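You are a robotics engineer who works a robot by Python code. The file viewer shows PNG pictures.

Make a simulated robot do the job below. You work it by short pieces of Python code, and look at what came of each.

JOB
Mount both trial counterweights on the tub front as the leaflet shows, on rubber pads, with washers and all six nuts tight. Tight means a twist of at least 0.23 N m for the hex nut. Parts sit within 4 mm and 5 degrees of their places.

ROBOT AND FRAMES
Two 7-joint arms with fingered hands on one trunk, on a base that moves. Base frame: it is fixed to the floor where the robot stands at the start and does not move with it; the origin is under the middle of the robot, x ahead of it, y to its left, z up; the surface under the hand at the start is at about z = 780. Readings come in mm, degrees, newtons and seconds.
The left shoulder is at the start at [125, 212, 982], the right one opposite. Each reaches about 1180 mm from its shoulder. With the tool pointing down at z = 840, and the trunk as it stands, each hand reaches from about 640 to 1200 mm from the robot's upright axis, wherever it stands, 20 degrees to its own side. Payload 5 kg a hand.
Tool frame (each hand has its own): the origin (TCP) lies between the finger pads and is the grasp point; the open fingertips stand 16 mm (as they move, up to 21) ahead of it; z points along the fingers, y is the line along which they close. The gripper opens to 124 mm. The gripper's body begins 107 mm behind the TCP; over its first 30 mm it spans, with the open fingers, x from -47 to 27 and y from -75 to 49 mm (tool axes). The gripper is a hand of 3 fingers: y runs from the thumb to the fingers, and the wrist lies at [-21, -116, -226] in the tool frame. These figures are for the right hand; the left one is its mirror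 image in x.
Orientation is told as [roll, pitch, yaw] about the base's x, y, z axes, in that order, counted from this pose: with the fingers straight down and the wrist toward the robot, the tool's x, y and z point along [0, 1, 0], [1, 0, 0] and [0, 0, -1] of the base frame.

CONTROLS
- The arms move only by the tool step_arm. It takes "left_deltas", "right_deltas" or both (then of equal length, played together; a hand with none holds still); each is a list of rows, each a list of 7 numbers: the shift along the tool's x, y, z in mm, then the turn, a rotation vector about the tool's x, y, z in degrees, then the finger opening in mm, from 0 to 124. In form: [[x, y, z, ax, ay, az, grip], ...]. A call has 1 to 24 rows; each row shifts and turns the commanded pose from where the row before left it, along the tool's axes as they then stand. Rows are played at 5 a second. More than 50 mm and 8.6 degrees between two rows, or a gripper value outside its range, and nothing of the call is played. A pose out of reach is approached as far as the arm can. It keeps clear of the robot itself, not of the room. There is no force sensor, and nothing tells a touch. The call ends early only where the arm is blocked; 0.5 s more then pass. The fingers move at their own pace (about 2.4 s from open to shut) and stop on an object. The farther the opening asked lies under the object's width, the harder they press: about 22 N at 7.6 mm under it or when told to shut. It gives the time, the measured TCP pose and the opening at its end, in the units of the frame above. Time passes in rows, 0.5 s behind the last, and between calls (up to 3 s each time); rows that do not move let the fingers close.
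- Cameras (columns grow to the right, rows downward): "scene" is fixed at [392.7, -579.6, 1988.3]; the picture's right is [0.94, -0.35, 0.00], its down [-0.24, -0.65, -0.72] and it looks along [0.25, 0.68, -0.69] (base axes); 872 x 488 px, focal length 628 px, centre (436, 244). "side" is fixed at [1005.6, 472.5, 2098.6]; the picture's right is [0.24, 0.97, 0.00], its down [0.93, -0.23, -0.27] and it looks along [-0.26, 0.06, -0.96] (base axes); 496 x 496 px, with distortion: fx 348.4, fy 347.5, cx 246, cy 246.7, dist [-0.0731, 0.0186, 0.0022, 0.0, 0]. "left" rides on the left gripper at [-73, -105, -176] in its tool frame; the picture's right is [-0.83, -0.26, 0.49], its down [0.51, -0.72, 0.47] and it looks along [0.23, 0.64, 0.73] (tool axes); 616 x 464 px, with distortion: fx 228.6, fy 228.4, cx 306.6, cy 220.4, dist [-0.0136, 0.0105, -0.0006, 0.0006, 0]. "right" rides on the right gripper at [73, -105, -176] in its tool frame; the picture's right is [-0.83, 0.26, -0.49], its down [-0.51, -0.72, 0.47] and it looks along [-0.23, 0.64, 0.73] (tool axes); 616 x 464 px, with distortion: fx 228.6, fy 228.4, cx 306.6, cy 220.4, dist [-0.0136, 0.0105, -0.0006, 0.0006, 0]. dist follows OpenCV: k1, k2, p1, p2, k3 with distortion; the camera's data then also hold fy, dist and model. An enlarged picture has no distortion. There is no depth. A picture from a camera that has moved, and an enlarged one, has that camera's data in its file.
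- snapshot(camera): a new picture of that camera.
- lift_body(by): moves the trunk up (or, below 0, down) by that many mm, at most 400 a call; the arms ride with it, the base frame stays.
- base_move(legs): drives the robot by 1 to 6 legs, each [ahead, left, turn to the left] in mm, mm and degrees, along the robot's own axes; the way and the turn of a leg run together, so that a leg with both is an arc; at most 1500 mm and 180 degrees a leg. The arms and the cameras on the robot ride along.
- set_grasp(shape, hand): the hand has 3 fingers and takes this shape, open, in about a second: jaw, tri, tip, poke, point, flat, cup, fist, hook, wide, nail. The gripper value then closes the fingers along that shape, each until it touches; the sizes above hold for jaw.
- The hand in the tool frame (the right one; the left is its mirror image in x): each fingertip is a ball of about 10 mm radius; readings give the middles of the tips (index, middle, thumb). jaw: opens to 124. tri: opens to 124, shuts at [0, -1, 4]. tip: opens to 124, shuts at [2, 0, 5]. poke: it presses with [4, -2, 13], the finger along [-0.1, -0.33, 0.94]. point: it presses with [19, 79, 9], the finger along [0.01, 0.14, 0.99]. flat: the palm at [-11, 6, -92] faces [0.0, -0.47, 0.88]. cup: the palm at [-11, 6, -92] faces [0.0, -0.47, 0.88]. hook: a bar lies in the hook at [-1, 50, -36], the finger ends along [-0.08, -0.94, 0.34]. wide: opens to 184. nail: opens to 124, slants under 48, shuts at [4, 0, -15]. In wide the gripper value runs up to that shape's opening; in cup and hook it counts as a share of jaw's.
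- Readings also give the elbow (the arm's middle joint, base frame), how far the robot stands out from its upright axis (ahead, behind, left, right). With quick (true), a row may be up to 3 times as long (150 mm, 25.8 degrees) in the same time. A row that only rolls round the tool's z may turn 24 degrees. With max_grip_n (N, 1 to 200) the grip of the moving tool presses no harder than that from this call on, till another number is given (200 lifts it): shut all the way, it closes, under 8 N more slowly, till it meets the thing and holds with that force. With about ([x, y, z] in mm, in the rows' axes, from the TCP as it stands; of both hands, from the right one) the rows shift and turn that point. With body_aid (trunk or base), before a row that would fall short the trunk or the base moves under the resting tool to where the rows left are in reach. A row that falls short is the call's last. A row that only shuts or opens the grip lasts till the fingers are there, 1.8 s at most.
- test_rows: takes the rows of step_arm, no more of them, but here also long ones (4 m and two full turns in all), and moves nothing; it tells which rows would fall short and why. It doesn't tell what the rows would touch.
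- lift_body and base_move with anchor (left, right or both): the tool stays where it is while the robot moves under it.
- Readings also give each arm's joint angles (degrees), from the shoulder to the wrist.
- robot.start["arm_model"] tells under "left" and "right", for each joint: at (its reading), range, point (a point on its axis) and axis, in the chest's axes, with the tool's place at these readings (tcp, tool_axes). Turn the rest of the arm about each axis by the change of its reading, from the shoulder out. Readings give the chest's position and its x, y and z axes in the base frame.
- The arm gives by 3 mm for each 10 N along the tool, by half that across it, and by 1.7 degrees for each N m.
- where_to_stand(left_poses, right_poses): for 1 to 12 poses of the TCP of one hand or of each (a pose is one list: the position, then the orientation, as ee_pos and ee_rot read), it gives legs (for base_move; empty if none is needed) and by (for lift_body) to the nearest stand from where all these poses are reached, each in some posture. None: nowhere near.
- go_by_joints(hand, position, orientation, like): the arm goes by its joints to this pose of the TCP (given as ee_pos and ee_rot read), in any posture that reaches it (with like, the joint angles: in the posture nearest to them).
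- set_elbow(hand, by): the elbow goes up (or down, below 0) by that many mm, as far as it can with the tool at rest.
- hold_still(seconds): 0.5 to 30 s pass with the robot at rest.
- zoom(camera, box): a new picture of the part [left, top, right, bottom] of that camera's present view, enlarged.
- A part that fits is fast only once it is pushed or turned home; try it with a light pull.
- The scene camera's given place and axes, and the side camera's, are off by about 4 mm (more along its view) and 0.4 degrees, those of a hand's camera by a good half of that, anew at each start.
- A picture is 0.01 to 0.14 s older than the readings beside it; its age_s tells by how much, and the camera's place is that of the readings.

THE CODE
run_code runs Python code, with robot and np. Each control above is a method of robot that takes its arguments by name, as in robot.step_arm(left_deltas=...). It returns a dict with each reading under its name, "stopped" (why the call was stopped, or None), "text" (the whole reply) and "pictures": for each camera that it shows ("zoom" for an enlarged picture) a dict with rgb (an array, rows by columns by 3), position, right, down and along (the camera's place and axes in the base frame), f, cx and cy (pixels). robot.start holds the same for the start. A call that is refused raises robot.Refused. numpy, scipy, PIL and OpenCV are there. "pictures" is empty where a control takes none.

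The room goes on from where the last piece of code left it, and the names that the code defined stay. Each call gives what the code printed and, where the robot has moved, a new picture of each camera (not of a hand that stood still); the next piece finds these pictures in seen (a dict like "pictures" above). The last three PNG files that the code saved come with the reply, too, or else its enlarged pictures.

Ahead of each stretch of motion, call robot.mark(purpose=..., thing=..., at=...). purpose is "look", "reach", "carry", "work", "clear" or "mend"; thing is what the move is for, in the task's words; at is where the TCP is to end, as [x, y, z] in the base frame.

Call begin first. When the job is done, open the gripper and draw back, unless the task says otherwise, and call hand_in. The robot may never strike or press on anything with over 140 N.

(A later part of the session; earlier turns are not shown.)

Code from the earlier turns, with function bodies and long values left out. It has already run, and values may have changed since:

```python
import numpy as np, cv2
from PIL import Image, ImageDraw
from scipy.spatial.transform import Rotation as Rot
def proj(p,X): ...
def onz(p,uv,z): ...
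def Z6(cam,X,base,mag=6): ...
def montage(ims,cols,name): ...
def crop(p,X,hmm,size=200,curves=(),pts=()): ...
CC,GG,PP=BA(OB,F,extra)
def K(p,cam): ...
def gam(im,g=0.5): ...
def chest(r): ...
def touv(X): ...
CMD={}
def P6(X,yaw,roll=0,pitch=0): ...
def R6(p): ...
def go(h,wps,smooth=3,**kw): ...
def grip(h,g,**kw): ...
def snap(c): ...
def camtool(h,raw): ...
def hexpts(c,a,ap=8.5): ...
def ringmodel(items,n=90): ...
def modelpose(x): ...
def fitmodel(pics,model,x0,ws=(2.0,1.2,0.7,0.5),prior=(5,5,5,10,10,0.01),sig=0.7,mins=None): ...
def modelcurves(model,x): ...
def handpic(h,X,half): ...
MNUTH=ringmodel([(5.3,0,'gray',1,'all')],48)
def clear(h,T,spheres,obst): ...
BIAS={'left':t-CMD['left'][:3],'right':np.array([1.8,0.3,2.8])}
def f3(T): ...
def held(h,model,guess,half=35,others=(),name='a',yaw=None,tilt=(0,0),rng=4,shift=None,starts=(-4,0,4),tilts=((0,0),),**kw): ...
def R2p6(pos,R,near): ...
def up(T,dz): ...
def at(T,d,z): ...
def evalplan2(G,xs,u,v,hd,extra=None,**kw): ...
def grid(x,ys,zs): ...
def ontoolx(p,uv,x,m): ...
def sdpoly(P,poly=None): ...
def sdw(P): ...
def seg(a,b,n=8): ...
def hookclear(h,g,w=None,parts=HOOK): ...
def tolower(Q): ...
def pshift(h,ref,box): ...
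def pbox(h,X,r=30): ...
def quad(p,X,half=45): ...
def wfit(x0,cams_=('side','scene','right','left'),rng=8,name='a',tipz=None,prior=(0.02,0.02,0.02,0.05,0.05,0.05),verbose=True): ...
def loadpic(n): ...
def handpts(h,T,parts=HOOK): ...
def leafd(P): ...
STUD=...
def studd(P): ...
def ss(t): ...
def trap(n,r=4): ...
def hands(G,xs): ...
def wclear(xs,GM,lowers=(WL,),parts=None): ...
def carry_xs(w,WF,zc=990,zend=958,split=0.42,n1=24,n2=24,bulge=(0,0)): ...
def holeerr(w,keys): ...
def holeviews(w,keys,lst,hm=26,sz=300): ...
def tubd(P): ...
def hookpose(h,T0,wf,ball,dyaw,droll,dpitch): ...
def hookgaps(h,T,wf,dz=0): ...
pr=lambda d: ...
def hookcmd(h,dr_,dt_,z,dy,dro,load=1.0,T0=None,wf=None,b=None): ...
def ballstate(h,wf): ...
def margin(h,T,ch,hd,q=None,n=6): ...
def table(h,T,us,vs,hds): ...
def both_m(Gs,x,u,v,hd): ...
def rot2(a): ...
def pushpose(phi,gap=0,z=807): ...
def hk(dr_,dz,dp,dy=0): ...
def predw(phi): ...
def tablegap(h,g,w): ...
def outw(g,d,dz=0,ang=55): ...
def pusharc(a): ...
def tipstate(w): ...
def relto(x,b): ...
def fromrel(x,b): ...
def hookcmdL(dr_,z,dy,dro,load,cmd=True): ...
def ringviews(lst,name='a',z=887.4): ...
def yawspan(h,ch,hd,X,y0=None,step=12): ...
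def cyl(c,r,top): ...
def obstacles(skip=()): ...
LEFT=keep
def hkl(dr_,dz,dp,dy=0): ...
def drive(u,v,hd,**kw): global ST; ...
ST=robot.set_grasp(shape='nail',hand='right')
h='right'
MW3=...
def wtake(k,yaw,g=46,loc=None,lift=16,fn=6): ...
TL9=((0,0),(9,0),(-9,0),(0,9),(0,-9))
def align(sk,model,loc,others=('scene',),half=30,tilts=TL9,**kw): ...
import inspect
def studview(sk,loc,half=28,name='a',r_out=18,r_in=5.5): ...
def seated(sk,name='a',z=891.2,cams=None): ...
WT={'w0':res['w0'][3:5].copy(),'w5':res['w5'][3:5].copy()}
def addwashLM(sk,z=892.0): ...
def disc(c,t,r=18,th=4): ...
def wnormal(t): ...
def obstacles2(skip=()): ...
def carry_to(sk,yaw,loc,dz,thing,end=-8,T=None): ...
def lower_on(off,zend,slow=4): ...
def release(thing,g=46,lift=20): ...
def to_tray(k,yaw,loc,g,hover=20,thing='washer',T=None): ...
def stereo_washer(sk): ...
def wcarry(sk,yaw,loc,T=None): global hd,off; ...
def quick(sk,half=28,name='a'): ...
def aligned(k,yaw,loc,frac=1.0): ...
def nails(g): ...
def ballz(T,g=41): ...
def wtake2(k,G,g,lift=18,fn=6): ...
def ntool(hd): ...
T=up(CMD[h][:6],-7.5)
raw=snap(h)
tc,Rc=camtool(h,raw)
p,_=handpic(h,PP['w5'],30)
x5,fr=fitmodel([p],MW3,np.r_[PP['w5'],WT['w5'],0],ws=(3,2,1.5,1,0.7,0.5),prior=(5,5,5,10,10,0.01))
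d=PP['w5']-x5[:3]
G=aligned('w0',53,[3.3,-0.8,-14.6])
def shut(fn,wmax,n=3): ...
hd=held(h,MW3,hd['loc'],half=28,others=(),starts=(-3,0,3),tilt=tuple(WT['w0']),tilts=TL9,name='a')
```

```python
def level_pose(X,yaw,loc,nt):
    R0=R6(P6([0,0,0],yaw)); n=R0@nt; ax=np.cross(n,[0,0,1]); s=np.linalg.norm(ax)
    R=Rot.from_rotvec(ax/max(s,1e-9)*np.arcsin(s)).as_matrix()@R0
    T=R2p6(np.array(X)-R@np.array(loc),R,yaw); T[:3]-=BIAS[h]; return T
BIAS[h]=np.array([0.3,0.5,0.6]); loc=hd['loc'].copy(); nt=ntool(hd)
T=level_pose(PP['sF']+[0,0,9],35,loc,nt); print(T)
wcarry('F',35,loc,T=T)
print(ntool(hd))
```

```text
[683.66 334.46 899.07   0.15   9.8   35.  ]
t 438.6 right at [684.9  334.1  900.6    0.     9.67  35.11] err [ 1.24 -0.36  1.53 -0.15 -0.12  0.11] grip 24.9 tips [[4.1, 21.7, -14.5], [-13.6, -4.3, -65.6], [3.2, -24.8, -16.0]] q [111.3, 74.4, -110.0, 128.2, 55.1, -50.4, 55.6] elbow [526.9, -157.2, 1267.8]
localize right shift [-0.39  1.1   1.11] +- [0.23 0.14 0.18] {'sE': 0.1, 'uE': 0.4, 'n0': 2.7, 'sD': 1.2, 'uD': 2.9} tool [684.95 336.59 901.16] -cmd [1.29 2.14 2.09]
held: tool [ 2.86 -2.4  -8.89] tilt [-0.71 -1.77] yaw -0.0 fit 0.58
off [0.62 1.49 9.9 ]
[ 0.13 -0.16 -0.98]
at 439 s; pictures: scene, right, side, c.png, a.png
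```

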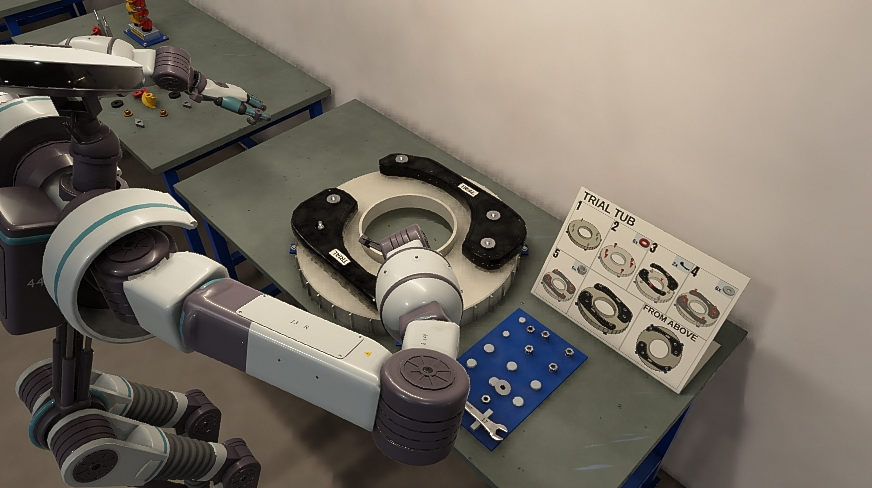

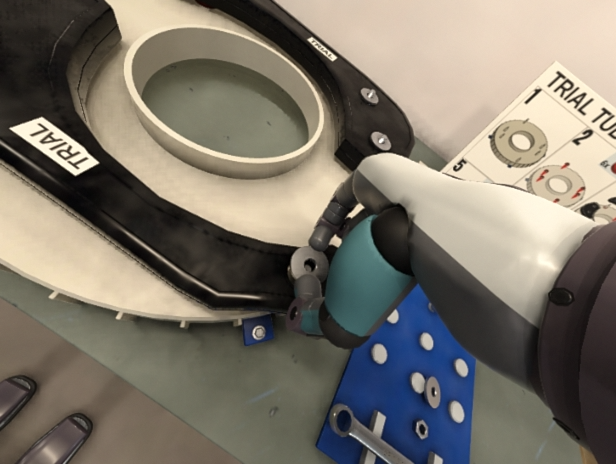

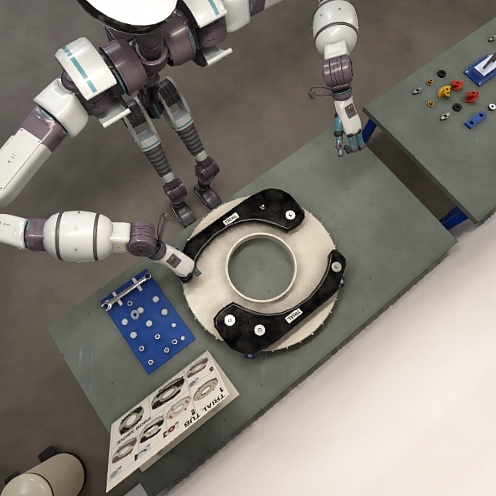

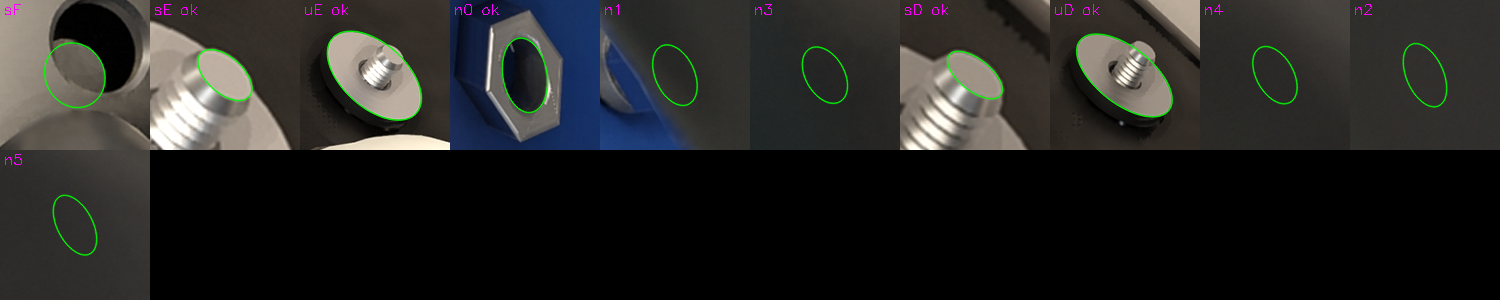

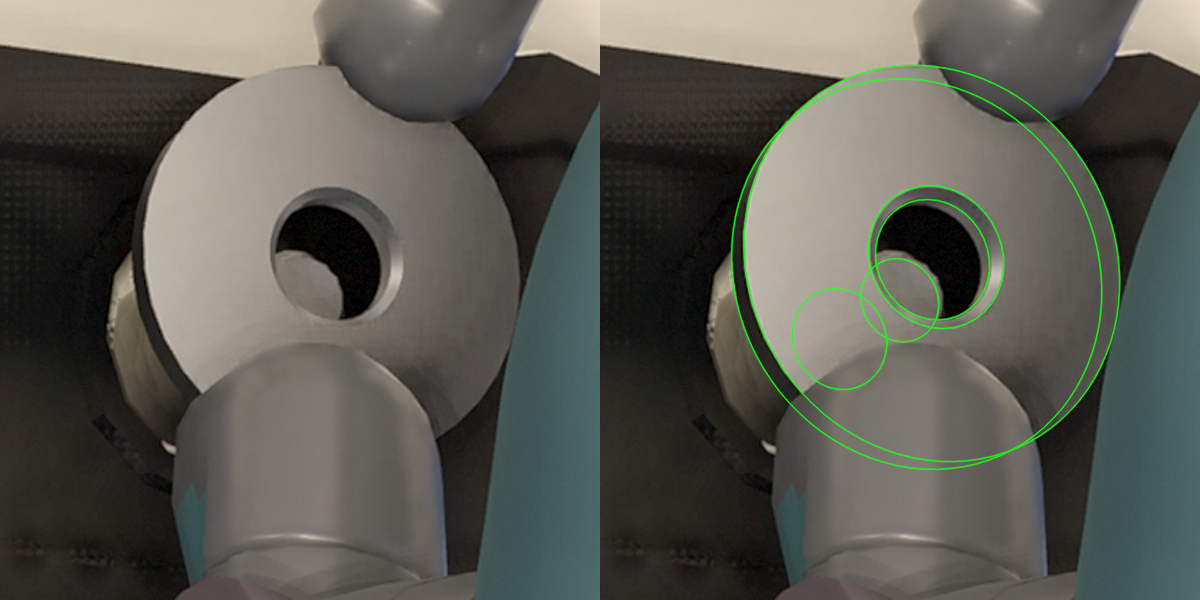

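```python
lower_on(np.array([0.5,1.2,9.9]),-4.0,slow=5)
quick('F')
```

```text
t 440.1 right at [684.   333.4  886.7    0.     9.67  35.11] err [ 0.84  0.14  1.53 -0.15 -0.12  0.11] grip 24.9 tips [[4.1, 21.7, -14.5], [-13.6, -4.3, -65.6], [3.2, -24.8, -16.0]] q [109.7, 74.3, -110.2, 127.8, 53.2, -49.3, 56.4] elbow [530.9, -157.7, 1263.2]
at 440 s; pictures: scene, right, side, a.png
```

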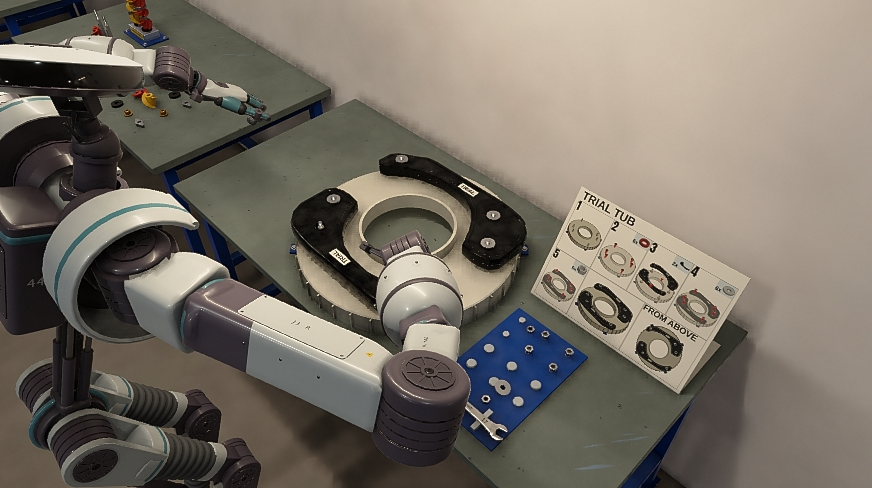

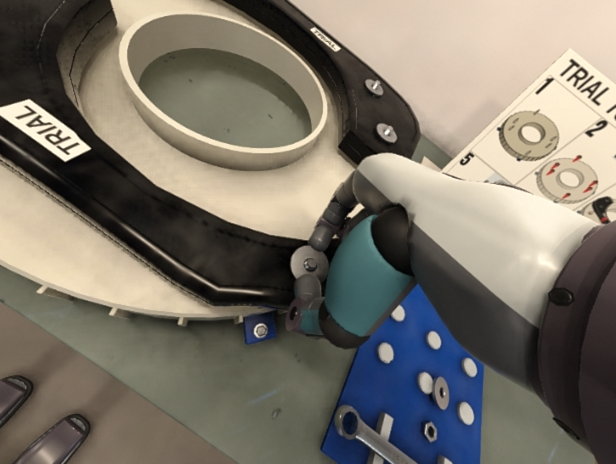

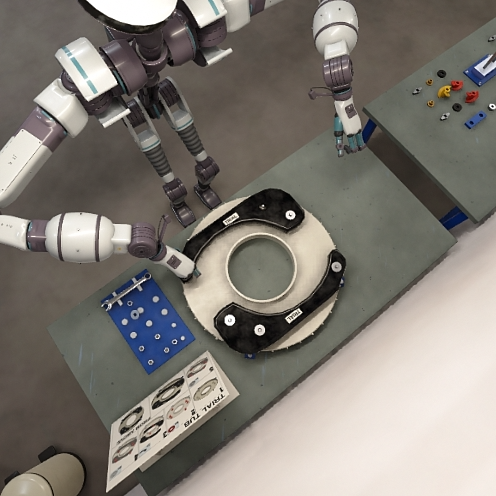

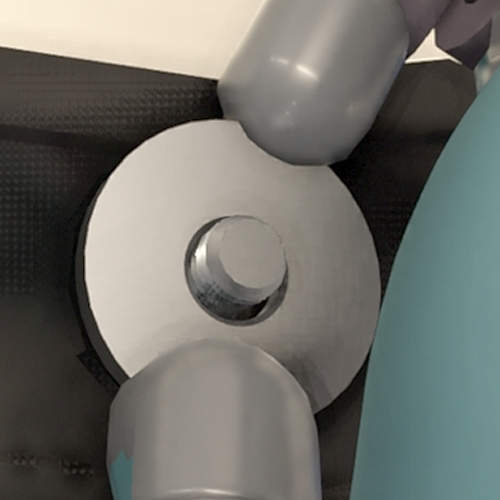

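```python
release('washer',g=41)
x,y=seated('F',name='b')
assert np.hypot(*x[3:5])<2
addwashLM('F',891.3)
BIAS[h]=np.array([-0.6,0.2,1.0])
G=aligned('w5',60,[3.3,-1.0,-10.4]); G[:3]-=BIAS[h]
ob=obstacles2(('w5',)); print(sorted([(float(clear(h,aligned('w5',60,[3.3,-1.0,-10.4]),nails(41),{n_:f})[0]),n_) for n_,f in ob.items()])[:3])
to_tray('w5',60,None,41,hover=24,T=G)
raw=snap(h); tc,Rc=camtool(h,raw)
p,_=handpic(h,PP['w5'],30)
x,fr=fitmodel([p],MW3,np.r_[PP['w5'],WT['w5'],0],ws=(3,2,1.5,1,0.7,0.5),prior=(5,5,5,10,10,0.01)); print(x,fr,PP['w5'],WT['w5'])
BIAS[h]=tc+(PP['w5']-x[:3])-CMD[h][:3]; print(BIAS[h])
montage([gam(crop(p,x[:3],45,600,modelcurves(MW3,x))[0],0.8)],1,'a')
```

```text
stud shift [ 0.   -0.14  0.  ] 0.92 washer - stud [ -0.42  -0.28 -10.04] tilt [-0.  -0.4] 0.65
[(7.2, 'rest2'), (7.8, 'p5'), (12.2, 'p2')]
t 445.7 right at [804.5  100.5  806.2   13.27   9.23  59.98] err [ 1.38 -0.61 -0.34 -0.01  0.03 -0.02] grip 41.2 tips [[4.2, 29.6, -14.7], [-12.7, -4.2, -57.2], [3.0, -31.5, -15.8]] q [99.9, 83.2, -112.0, 88.6, 149.9, -36.8, -70.8] elbow [462.3, -202.3, 1255.5]
[801.53  99.53 792.33  13.06   9.09  -0.  ] 0.6417910447761194 [800.87  99.63 794.24] [13.29  9.2 ]
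[ 0.06 -0.02  1.08]
at 446 s; pictures: scene, right, side, b.png, a.png
```

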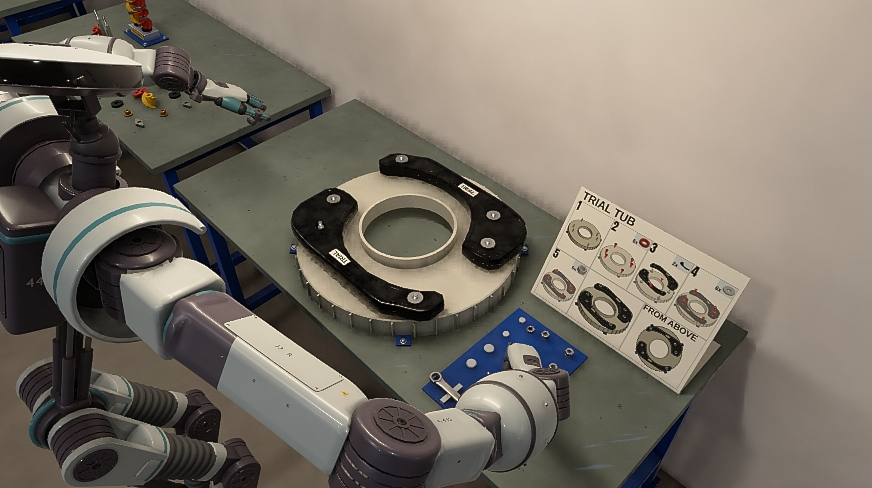

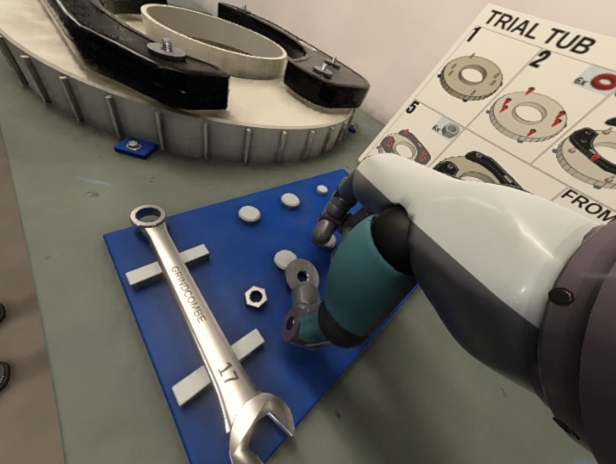

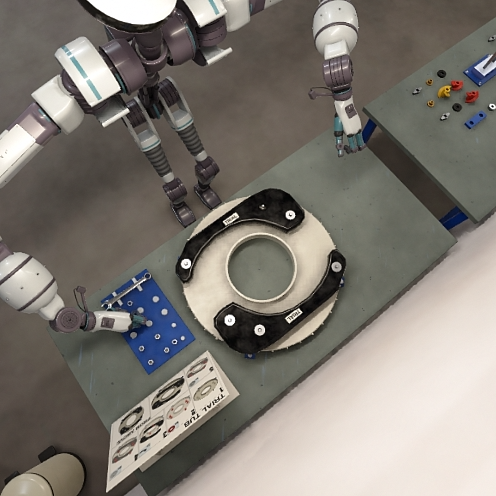

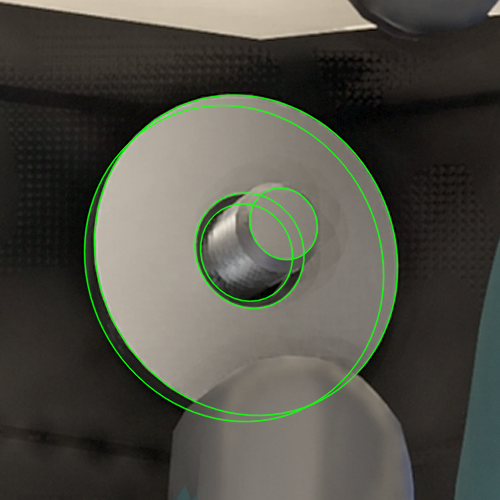

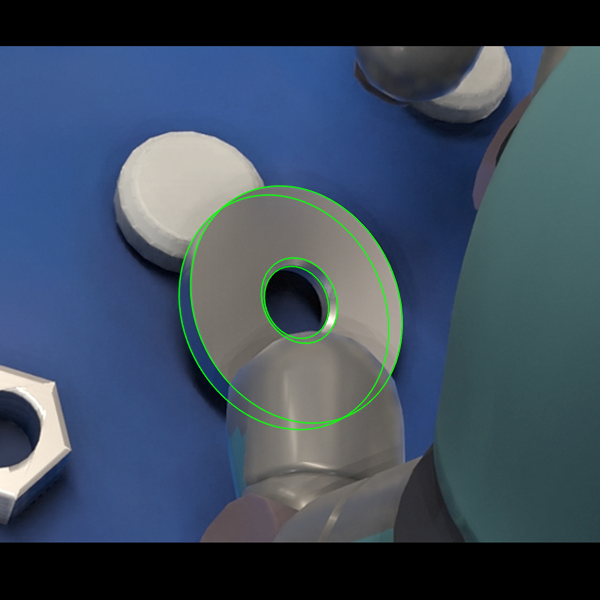

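```python
G=aligned('w5',60,[3.3,-1.2,-10.2]); G[:3]-=BIAS[h]
go(h,[(up(G,8),41,11),(G,41,4)],smooth=2)
w=shut(5,30.5)
LEFT.discard('w5')
hd=held(h,MW3,[3.3,-1.0,-9.6],half=28,others=(),starts=(-3,0,3),tilt=tuple(WT['w5']),tilts=TL9,name='b'); nt=ntool(hd); print(nt)
if w<30.5 and -nt[2]>0.985 and hd['loc'][2]<-6.5:
    robot.mark(purpose='carry',thing='washer',at=f3(up(CMD[h][:6],22)))
    go(h,[(up(CMD[h][:6],22),0,8)],smooth=1)
    hd=held(h,MW3,hd['loc'],half=28,others=(),starts=(-3,0,3),tilt=tuple(WT['w5']),tilts=TL9,name='a'); print(ntool(hd))
```

```text
t 446.8 right at [801.8  101.5  784.2   13.19   9.28  59.97] err [-0.8   0.05  1.52 -0.1   0.08 -0.03] grip 41.1 tips [[4.2, 29.6, -14.7], [-12.7, -4.2, -57.2], [3.0, -31.5, -15.8]] q [97.0, 81.7, -111.4, 87.0, 152.8, -35.8, -74.2] elbow [471.2, -196.2, 1246.4]
width 27.9 [[4.4, 23.2, -13.6], [-13.5, -5.6, -64.2], [3.2, -25.9, -16.5]]
held: tool [ 2.89 -1.77 -8.74] tilt [13.07  8.53] yaw 0.0 fit 0.68
[ 0.01 -0.   -1.  ]
t 449.4 right at [801.9  102.1  805.8   13.19   9.28  59.97] err [-0.7   0.65  1.12 -0.1   0.08 -0.03] grip 24.9 tips [[4.1, 21.7, -14.2], [-12.8, -3.8, -65.1], [2.8, -25.4, -16.0]] q [98.6, 83.4, -110.5, 88.8, 149.3, -36.7, -70.4] elbow [461.4, -201.7, 1254.5]
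held: tool [ 4.05 -1.54 -6.15] tilt [ 9.14 10.78] yaw -0.0 fit 0.6
[ 0.01  0.07 -1.  ]
at 449 s; pictures: scene, right, side, b.png, a.png
```

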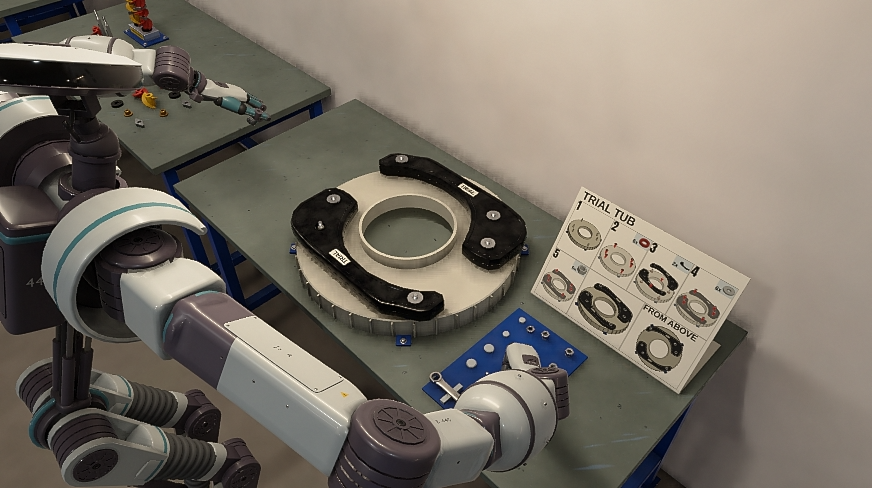

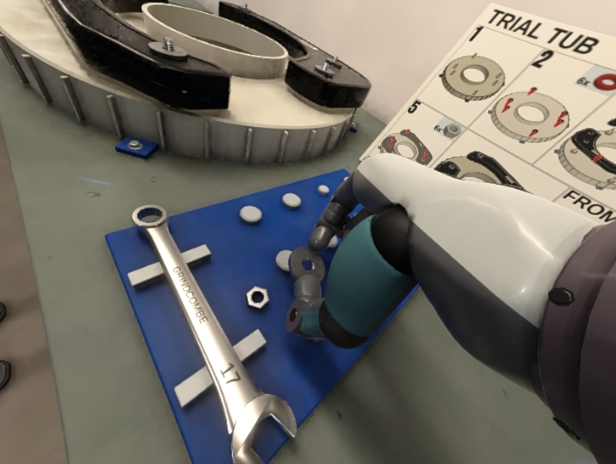

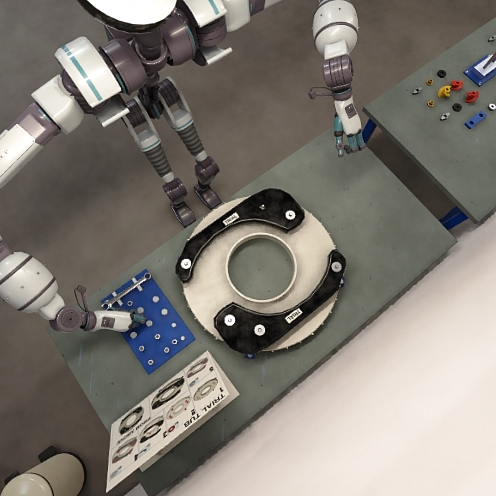

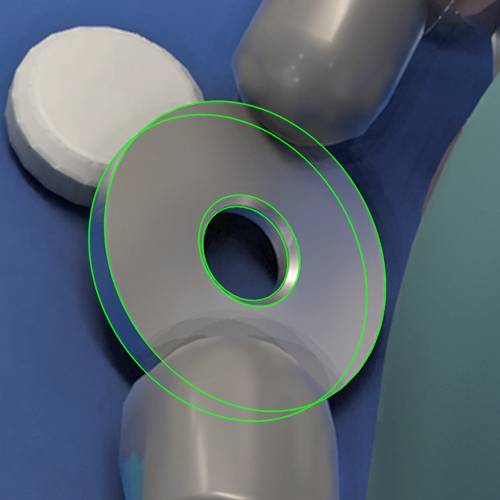

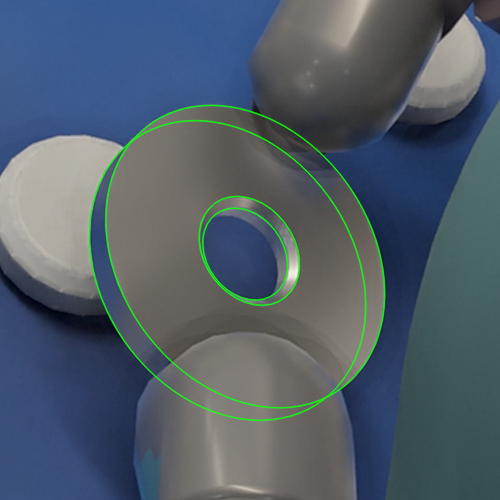

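```python
BIAS[h]=np.array([0.8,1.0,1.0]); loc=hd['loc'].copy(); nt=ntool(hd)
T=level_pose(PP['sA']+[0,0,9],25,loc,np.array([0,0.04,-0.9992])); print(T)
wcarry('A',25,loc,T=T)
print(ntool(hd))
```

```text
[537.39 654.82 902.55   0.97  -2.08  25.  ]
t 455.4 right at [538.   654.8  904.6    1.07  -2.04  25.1 ] err [ 0.61 -0.02  2.05  0.1   0.04  0.1 ] grip 24.7 tips [[4.3, 22.1, -14.5], [-12.6, -3.8, -64.8], [3.0, -24.7, -16.2]] q [101.9, 24.5, -102.5, 126.9, 33.3, -92.0, 104.3] elbow [675.2, 218.1, 1190.1]
localize right shift [ 0.74 -0.31  1.15] +- [0.41 0.2  0.32] {'sB': 0.3, 'uB': 0.3, 'sC': 0.2, 'uC': 0.4} tool [538.69 656.   904.56] -cmd [1.3  1.18 2.  ]
held: tool [ 4.51 -1.42 -4.84] tilt [-8.1  -2.57] yaw 0.0 fit 0.7
off [0.45 0.63 8.71]
[ 0.15  0.06 -0.99]
at 455 s; pictures: scene, right, side, c.png, a.png
```

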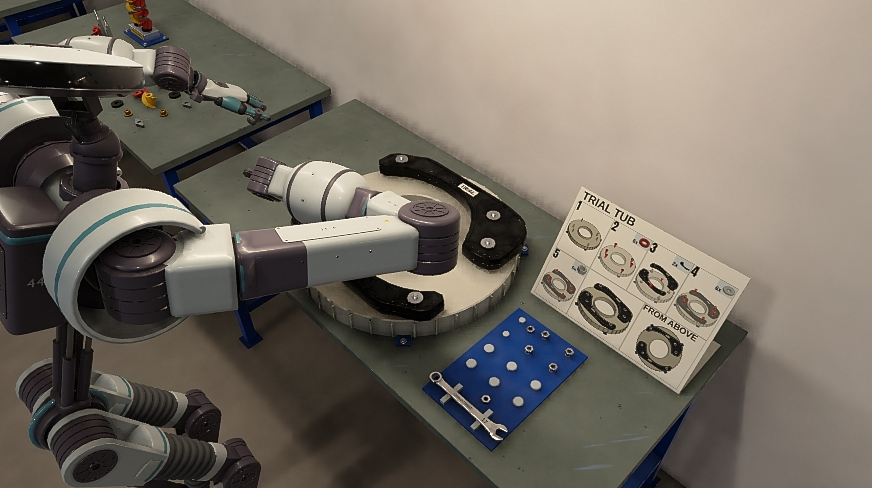

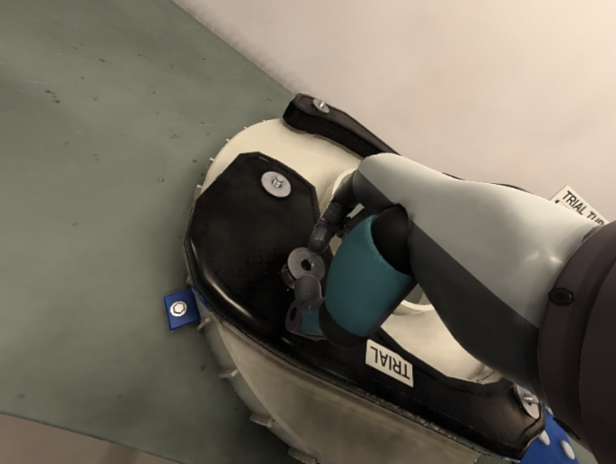

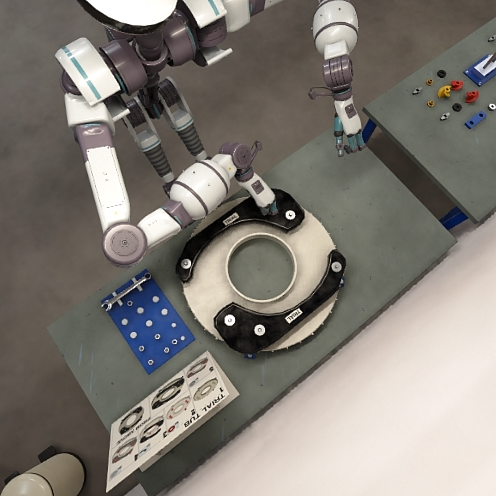

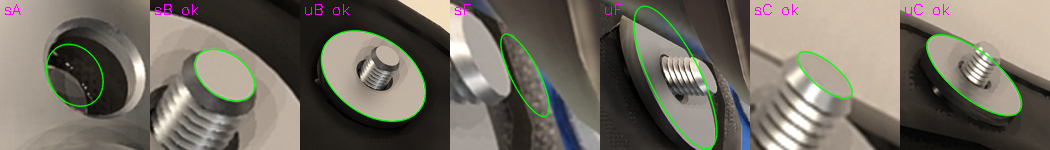

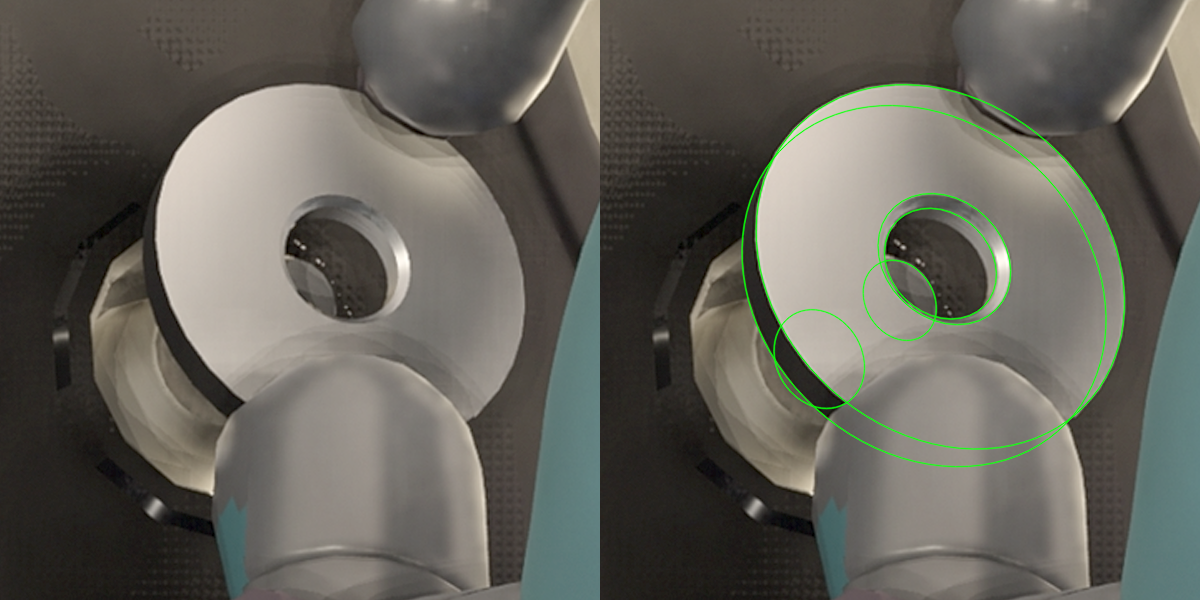

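```python
lower_on(np.array([0.55,0.3,8.7]),-5.0,slow=5)
quick('A')
```

```text
t 456.9 right at [537.   653.3  888.6    1.07  -2.04  25.1 ] err [ 0.16 -1.22 -0.25  0.1   0.04  0.1 ] grip 24.7 tips [[4.3, 22.1, -14.5], [-12.6, -3.8, -64.8], [3.0, -24.7, -16.2]] q [100.6, 24.6, -103.3, 126.3, 31.6, -91.5, 104.4] elbow [669.6, 210.6, 1183.0]
at 457 s; pictures: scene, right, side, a.png
```

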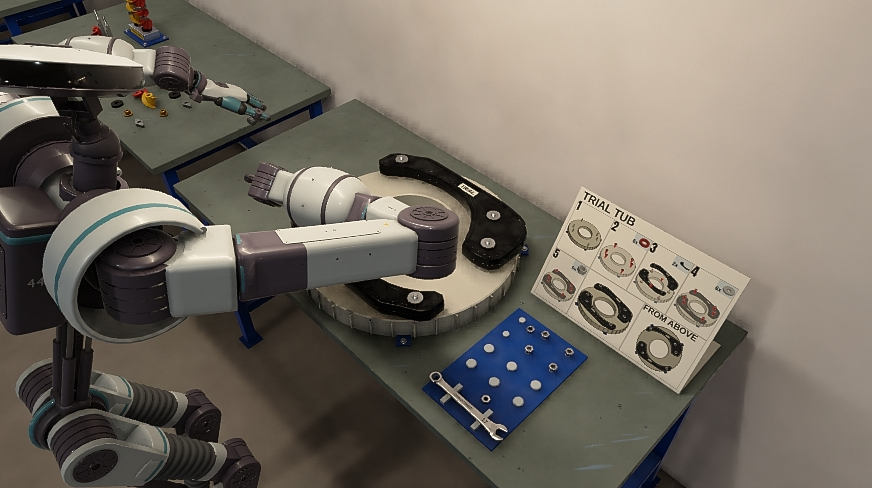

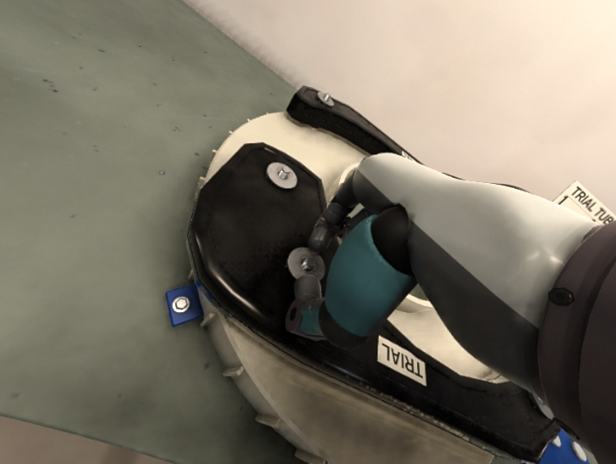

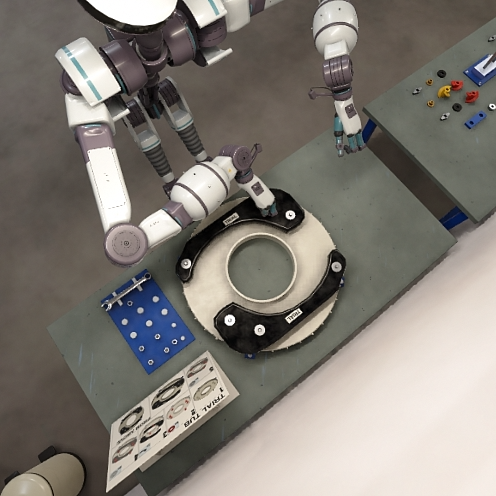

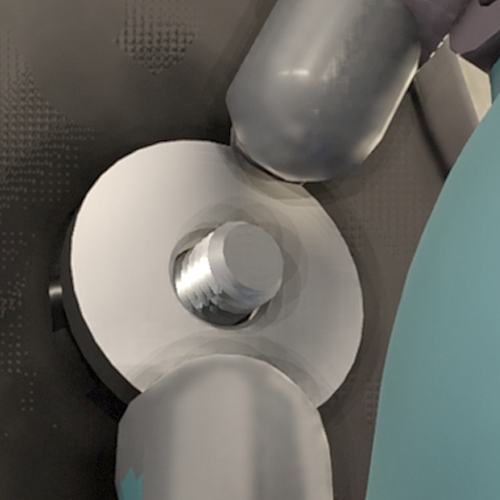

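```python
for m_ in MW3+MNUTH: print({k:(v.shape if hasattr(v,'shape') else v) for k,v in m_.items()})
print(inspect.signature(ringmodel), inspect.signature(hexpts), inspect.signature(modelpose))
print(MW3[0]['P'][:3], [ (k,v[:3]) for k,v in MW3[0].items() if hasattr(v,'shape')])
print(hexpts(np.zeros(3),0)[:8], len(hexpts(np.zeros(3),0)))
bs={c:K(snap(c),c) for c in('scene','side')}; ims=[]
for c in bs:
    for k in ['n0','n1','n2','n3','n4','n5']:
        X=PP[k]; p=K(Z6(c,X,bs[c],6),c)
        g=np.linspace(-15,15,240); gx,gy=np.meshgrid(g,-g); P=np.stack([gx,gy,0*gx],-1).reshape(-1,3)+X
        uv_=proj(p,P).reshape(240,240,2).astype(np.float32)-0.5; im=cv2.remap(p['rgb'],uv_[...,0],uv_[...,1],cv2.INTER_CUBIC); cv2.putText(im,k,(3,14),0,0.5,(255,255,0),1); ims.append(im)
montage(ims,6,'a')
```

```text
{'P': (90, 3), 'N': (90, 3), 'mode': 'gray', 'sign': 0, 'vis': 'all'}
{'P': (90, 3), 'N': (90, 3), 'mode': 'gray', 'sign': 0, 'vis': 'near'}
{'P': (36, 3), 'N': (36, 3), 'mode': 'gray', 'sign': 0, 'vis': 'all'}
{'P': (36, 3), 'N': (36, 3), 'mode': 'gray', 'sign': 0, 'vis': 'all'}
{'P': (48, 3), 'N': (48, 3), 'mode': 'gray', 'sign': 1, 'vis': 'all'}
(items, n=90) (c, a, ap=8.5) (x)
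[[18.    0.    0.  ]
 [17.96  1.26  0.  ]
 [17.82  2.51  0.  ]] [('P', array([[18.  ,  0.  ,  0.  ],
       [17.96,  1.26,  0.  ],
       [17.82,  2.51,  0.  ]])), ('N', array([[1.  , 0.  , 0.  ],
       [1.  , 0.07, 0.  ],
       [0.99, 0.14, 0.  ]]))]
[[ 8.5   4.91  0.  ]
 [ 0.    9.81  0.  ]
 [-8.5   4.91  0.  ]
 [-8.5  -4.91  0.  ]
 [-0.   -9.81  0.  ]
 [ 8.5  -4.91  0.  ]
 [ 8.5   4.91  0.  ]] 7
at 457 s; pictures: a.png
```

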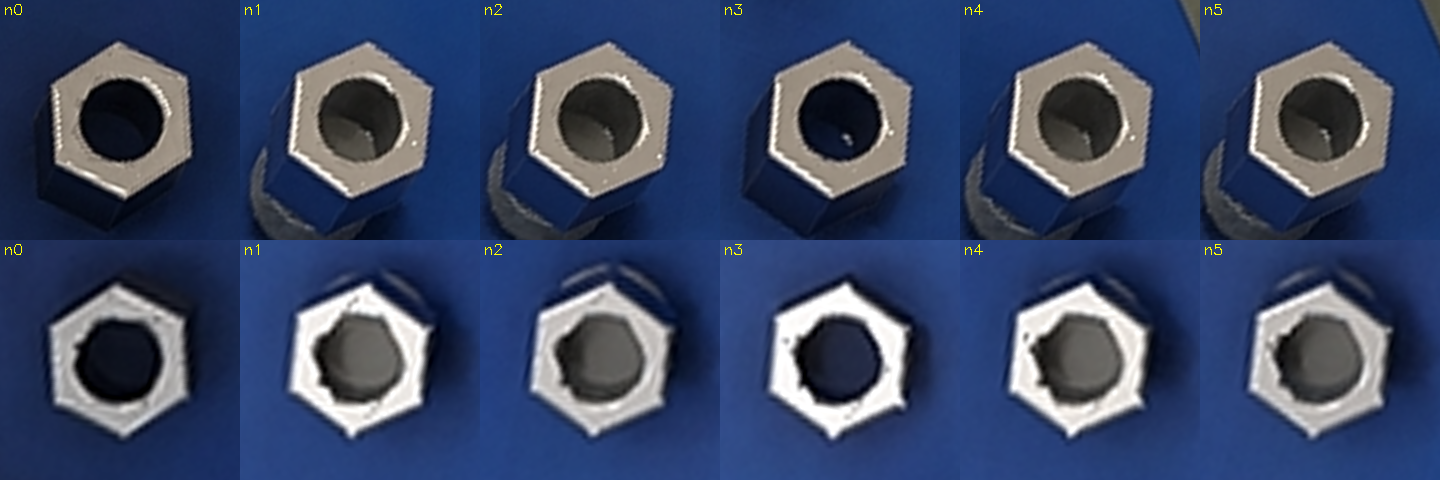

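```python
def hexring(ap,z,vis,n=9):
    P=[];N=[]
    for i in range(6):
        a=np.radians(60*i); nn=np.array([np.cos(a),np.sin(a),0]); tt=np.array([-np.sin(a),np.cos(a),0])
        for s in np.linspace(-0.42,0.42,n)*ap*2/np.sqrt(3): P.append(nn*ap+tt*s+[0,0,z]); N.append(nn)
    return dict(P=np.array(P),N=np.array(N),mode='gray',sign=0,vis=vis)
MHEX=[hexring(8.3,-0.2,'all'),dict(MNUTH[0],sign=0),hexring(8.4,-7.8,'near')]
NY={}; ims=[]
for k in ['n0','n1','n2','n3','n4','n5']:
    X=PP[k]; pics=[K(Z6(c,X,bs[c],6),c) for c in bs]
    x,fr=fitmodel(pics,MHEX[:2],np.r_[X,0,0,-4],ws=(1.5,1.0,0.7,0.7),prior=(2,2,2,0.01,0.01,30)); NY[k]=x[5]; print(k,x.round(1),(x[:3]-X).round(1),round(fr,2))
    ims+=[crop(q,X,16,240,modelcurves(MHEX,x))[0] for q in pics]
montage(ims,6,'a')
for k in NY:
    out=[]
    for y in (NY[k]-60,NY[k],NY[k]+60,NY[k]+120):
        T=P6(PP[k],y); T[:3]=PP[k]-R6(T)@[3.5,-0.8,-12.8]
        c=clear(h,T,nails(22),obstacles((k,'q'+k))); out.append((round(y),float(c[0]),c[1]))
    print(k,out)
print({k:np.round(touv(*STUD[k]) if False else touv(np.array(STUD[k])),0) for k in STUD})
sd=bs['side']; sc=bs['scene']
for nm,p_,uv_,z_ in(('side far edge',sd,(430,283),780),('side far edge',sd,(250,417),780),('side wall-floor',sd,(480,232),0),('scene wall-floor',sc,(345,95),0)):
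    X=onz(p_,uv_,z_); print(nm,X,touv(X[:2]))
```

```text
n0 [754.3  87.1 793.7   0.   -0.    2.7] [ 0.  -0.2  0.3] 0.71
n1 [900.  169.2 801.3   0.   -0.   -6.8] [-0.   0.1 -0.1] 0.62
n2 [928.  105.1 801.2   0.   -0.   -6. ] [ 0.   0.  -0.1] 0.6
n3 [932.6 225.2 793.4   0.   -0.   -4.9] [-0.1 -0.   0. ] 0.64
n4 [955.  193.2 801.2   0.   -0.   -6.7] [-0.   0.1 -0.2] 0.62
n5 [982.9 128.9 801.4   0.   -0.   -6.3] [-0. -0.  0.] 0.66
n0 [(-57, -4.6, 'rest1'), (3, -14.0, 'wr5'), (63, -14.0, 'wr8'), (123, 3.1, 'rest2')]
n1 [(-67, 8.4, 'd2'), (-7, 10.2, 'p2'), (53, 13.7, 'n4'), (113, 0.4, 'n2')]
n2 [(-66, 0.6, 'n1'), (-6, 9.2, 'd1'), (54, 14.1, 'n5'), (114, 12.8, 'n1')]
n3 [(-65, -4.5, 'd3'), (-5, -2.1, 'd2'), (55, -9.2, 'n1'), (115, -11.0, 'n4')]
n4 [(-67, 2.9, 'n3'), (-7, 6.2, 'n1'), (53, 12.0, 'n1'), (113, 0.5, 'n5')]
n5 [(-66, 0.5, 'n4'), (-6, 5.9, 'n2'), (54, 12.2, 'n2'), (114, 12.8, 'n4')]
{'A': array([756., 386.]), 'B': array([845., 445.]), 'C': array([1098.,  449.]), 'D': array([1102.,   94.]), 'E': array([1013.,   34.]), 'F': array([760.,  31.])}
Traceback (most recent call last):
  File "code218", line 24, in <module>
    X=onz(p_,uv_,z_); print(nm,X,touv(X[:2]))
                                 ~~~~^^^^^^^
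  File "code14", line 5, in touv
    def touv(X): return np.array([np.dot(X[:2],U[:2]),np.dot(X[:2],V[:2])])
                                  ~~~~~~^^^^^^^^^^^^^
ValueError: shapes (1,3) and (2,) not aligned: 3 (dim 1) != 2 (dim 0)
at 457 s; pictures: a.png
```

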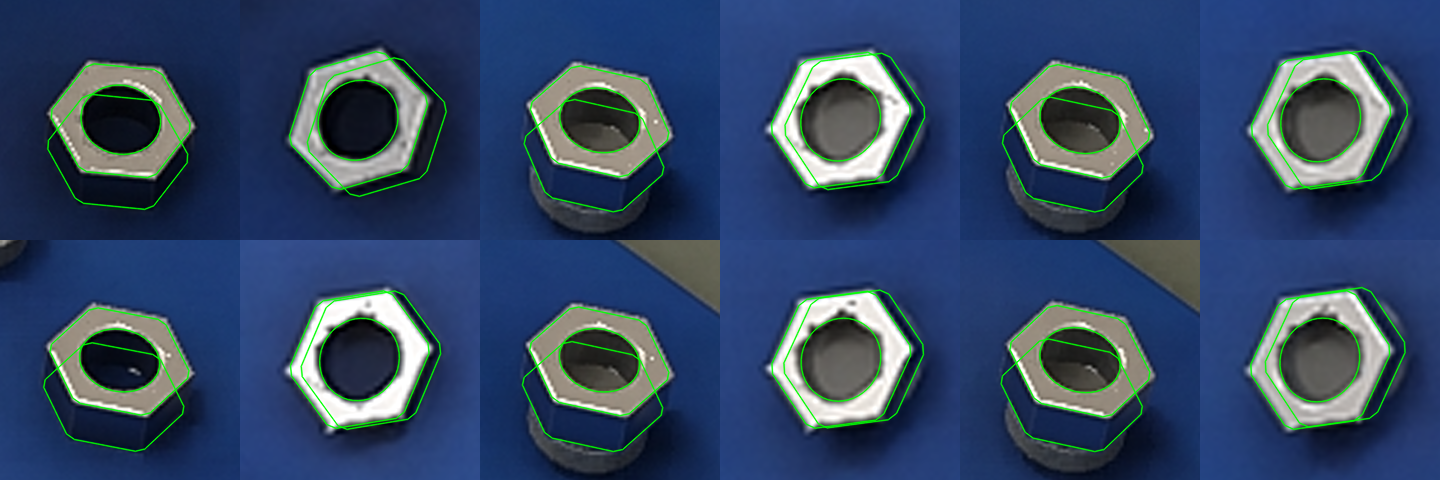

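```python
for nm,p_,uv_,z_ in(('side far edge',sd,(430,283),780),('side far edge',sd,(250,417),780),('side wall-floor',sd,(462,243),0),('scene far corner',sc,(357,100),780),('scene far corner',sc,(747,332),780),('scene near',sc,(175,186),780),('scene wall/floor',sc,(680,470),0)):
    X=np.array(onz(p_,uv_,z_)).reshape(-1); print(nm,X,touv(X))
z=robot.zoom(camera='scene',box=[600,290,872,488])['pictures']['zoom']; Image.fromarray(gam(z['rgb'],0.6)).save('a.png')
z=robot.zoom(camera='side',box=[360,160,496,296])['pictures']['zoom']; Image.fromarray(gam(z['rgb'],0.6)).save('b.png')
ch=chest(ST); print(ch)
for k in STUD: print(k,yawspan(h,ch,23.3,np.r_[STUD[k],888],step=6) , yawspan(h,ch,23.3,np.r_[STUD[k],888]))
for rws,kw in (([[0,0,0,0,0,20,0]],{}),([[0.5,1.2,0,0,0,20,0]],{}),([[0,0,0.1,0,0,20,0]],{})):
    try: print(robot.test_rows(right_deltas=rws,**kw)['text'][:200])
    except Exception as e: print('refused',e)
try: print(robot.test_rows(right_deltas=[[0,0,0,0,0,20,0]],about=[3.5,-1,0])['text'][:200])
except Exception as e: print('refused',e)
```

```text
side far edge [ 957.94 1230.61  780.  ] [1374.37  736.99]
side far edge [1248.64  429.7   780.  ] [1315.66 -113.02]
side wall-floor [ 736.99 1987.56    0.  ] [1479.04 1518.55]
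scene far corner [ 828.1 1397.4  780. ] [1323.24  942.08]
scene far corner [1420.47   39.13  780.  ] [1314.52 -539.72]
scene near [ 173.54 1117.61  780.  ] [611.45 951.47]
scene wall/floor [1485.22   52.37    0.  ] [1379.08 -553.85]
(array([ 102.7,  385.9, 1294.1]), array([[ 0.85, -0.39,  0.36],
       [ 0.36,  0.92,  0.15],
       [-0.39, -0.  ,  0.92]]))
A (-39, 134) (-33, 230)
B (-57, 134) (-57, 230)
C (-45, 122) (-45, 122)
D (-57, 134) (-105, 134)
E (-57, 134) (-105, 206)
F (-57, 134) (-69, 230)
every row is in reach
right fingertips at the last pose, as now bent (base frame): [[558.0, 660.0, 904.0], [532.0, 640.0, 954.0], [511.0, 655.0, 904.0]]
every row is in reach
right fingertips at the last pose, as now bent (base frame): [[559.0, 661.0, 904.0], [533.0, 641.0, 954.0], [512.0, 656.0, 904.0]]
every row is in reach
right fingertips at the last pose, as now bent (base frame): [[558.0, 660.0, 904.0], [532.0, 640.0, 954.0], [511.0, 655.0, 904.0]]
every row is in reach
right fingertips at the last pose, as now bent (base frame): [[557.0, 660.0, 904.0], [531.0, 640.0, 954.0], [510.0, 655.0, 904.0]]
at 457 s; pictures: scene, side, a.png, b.png
```

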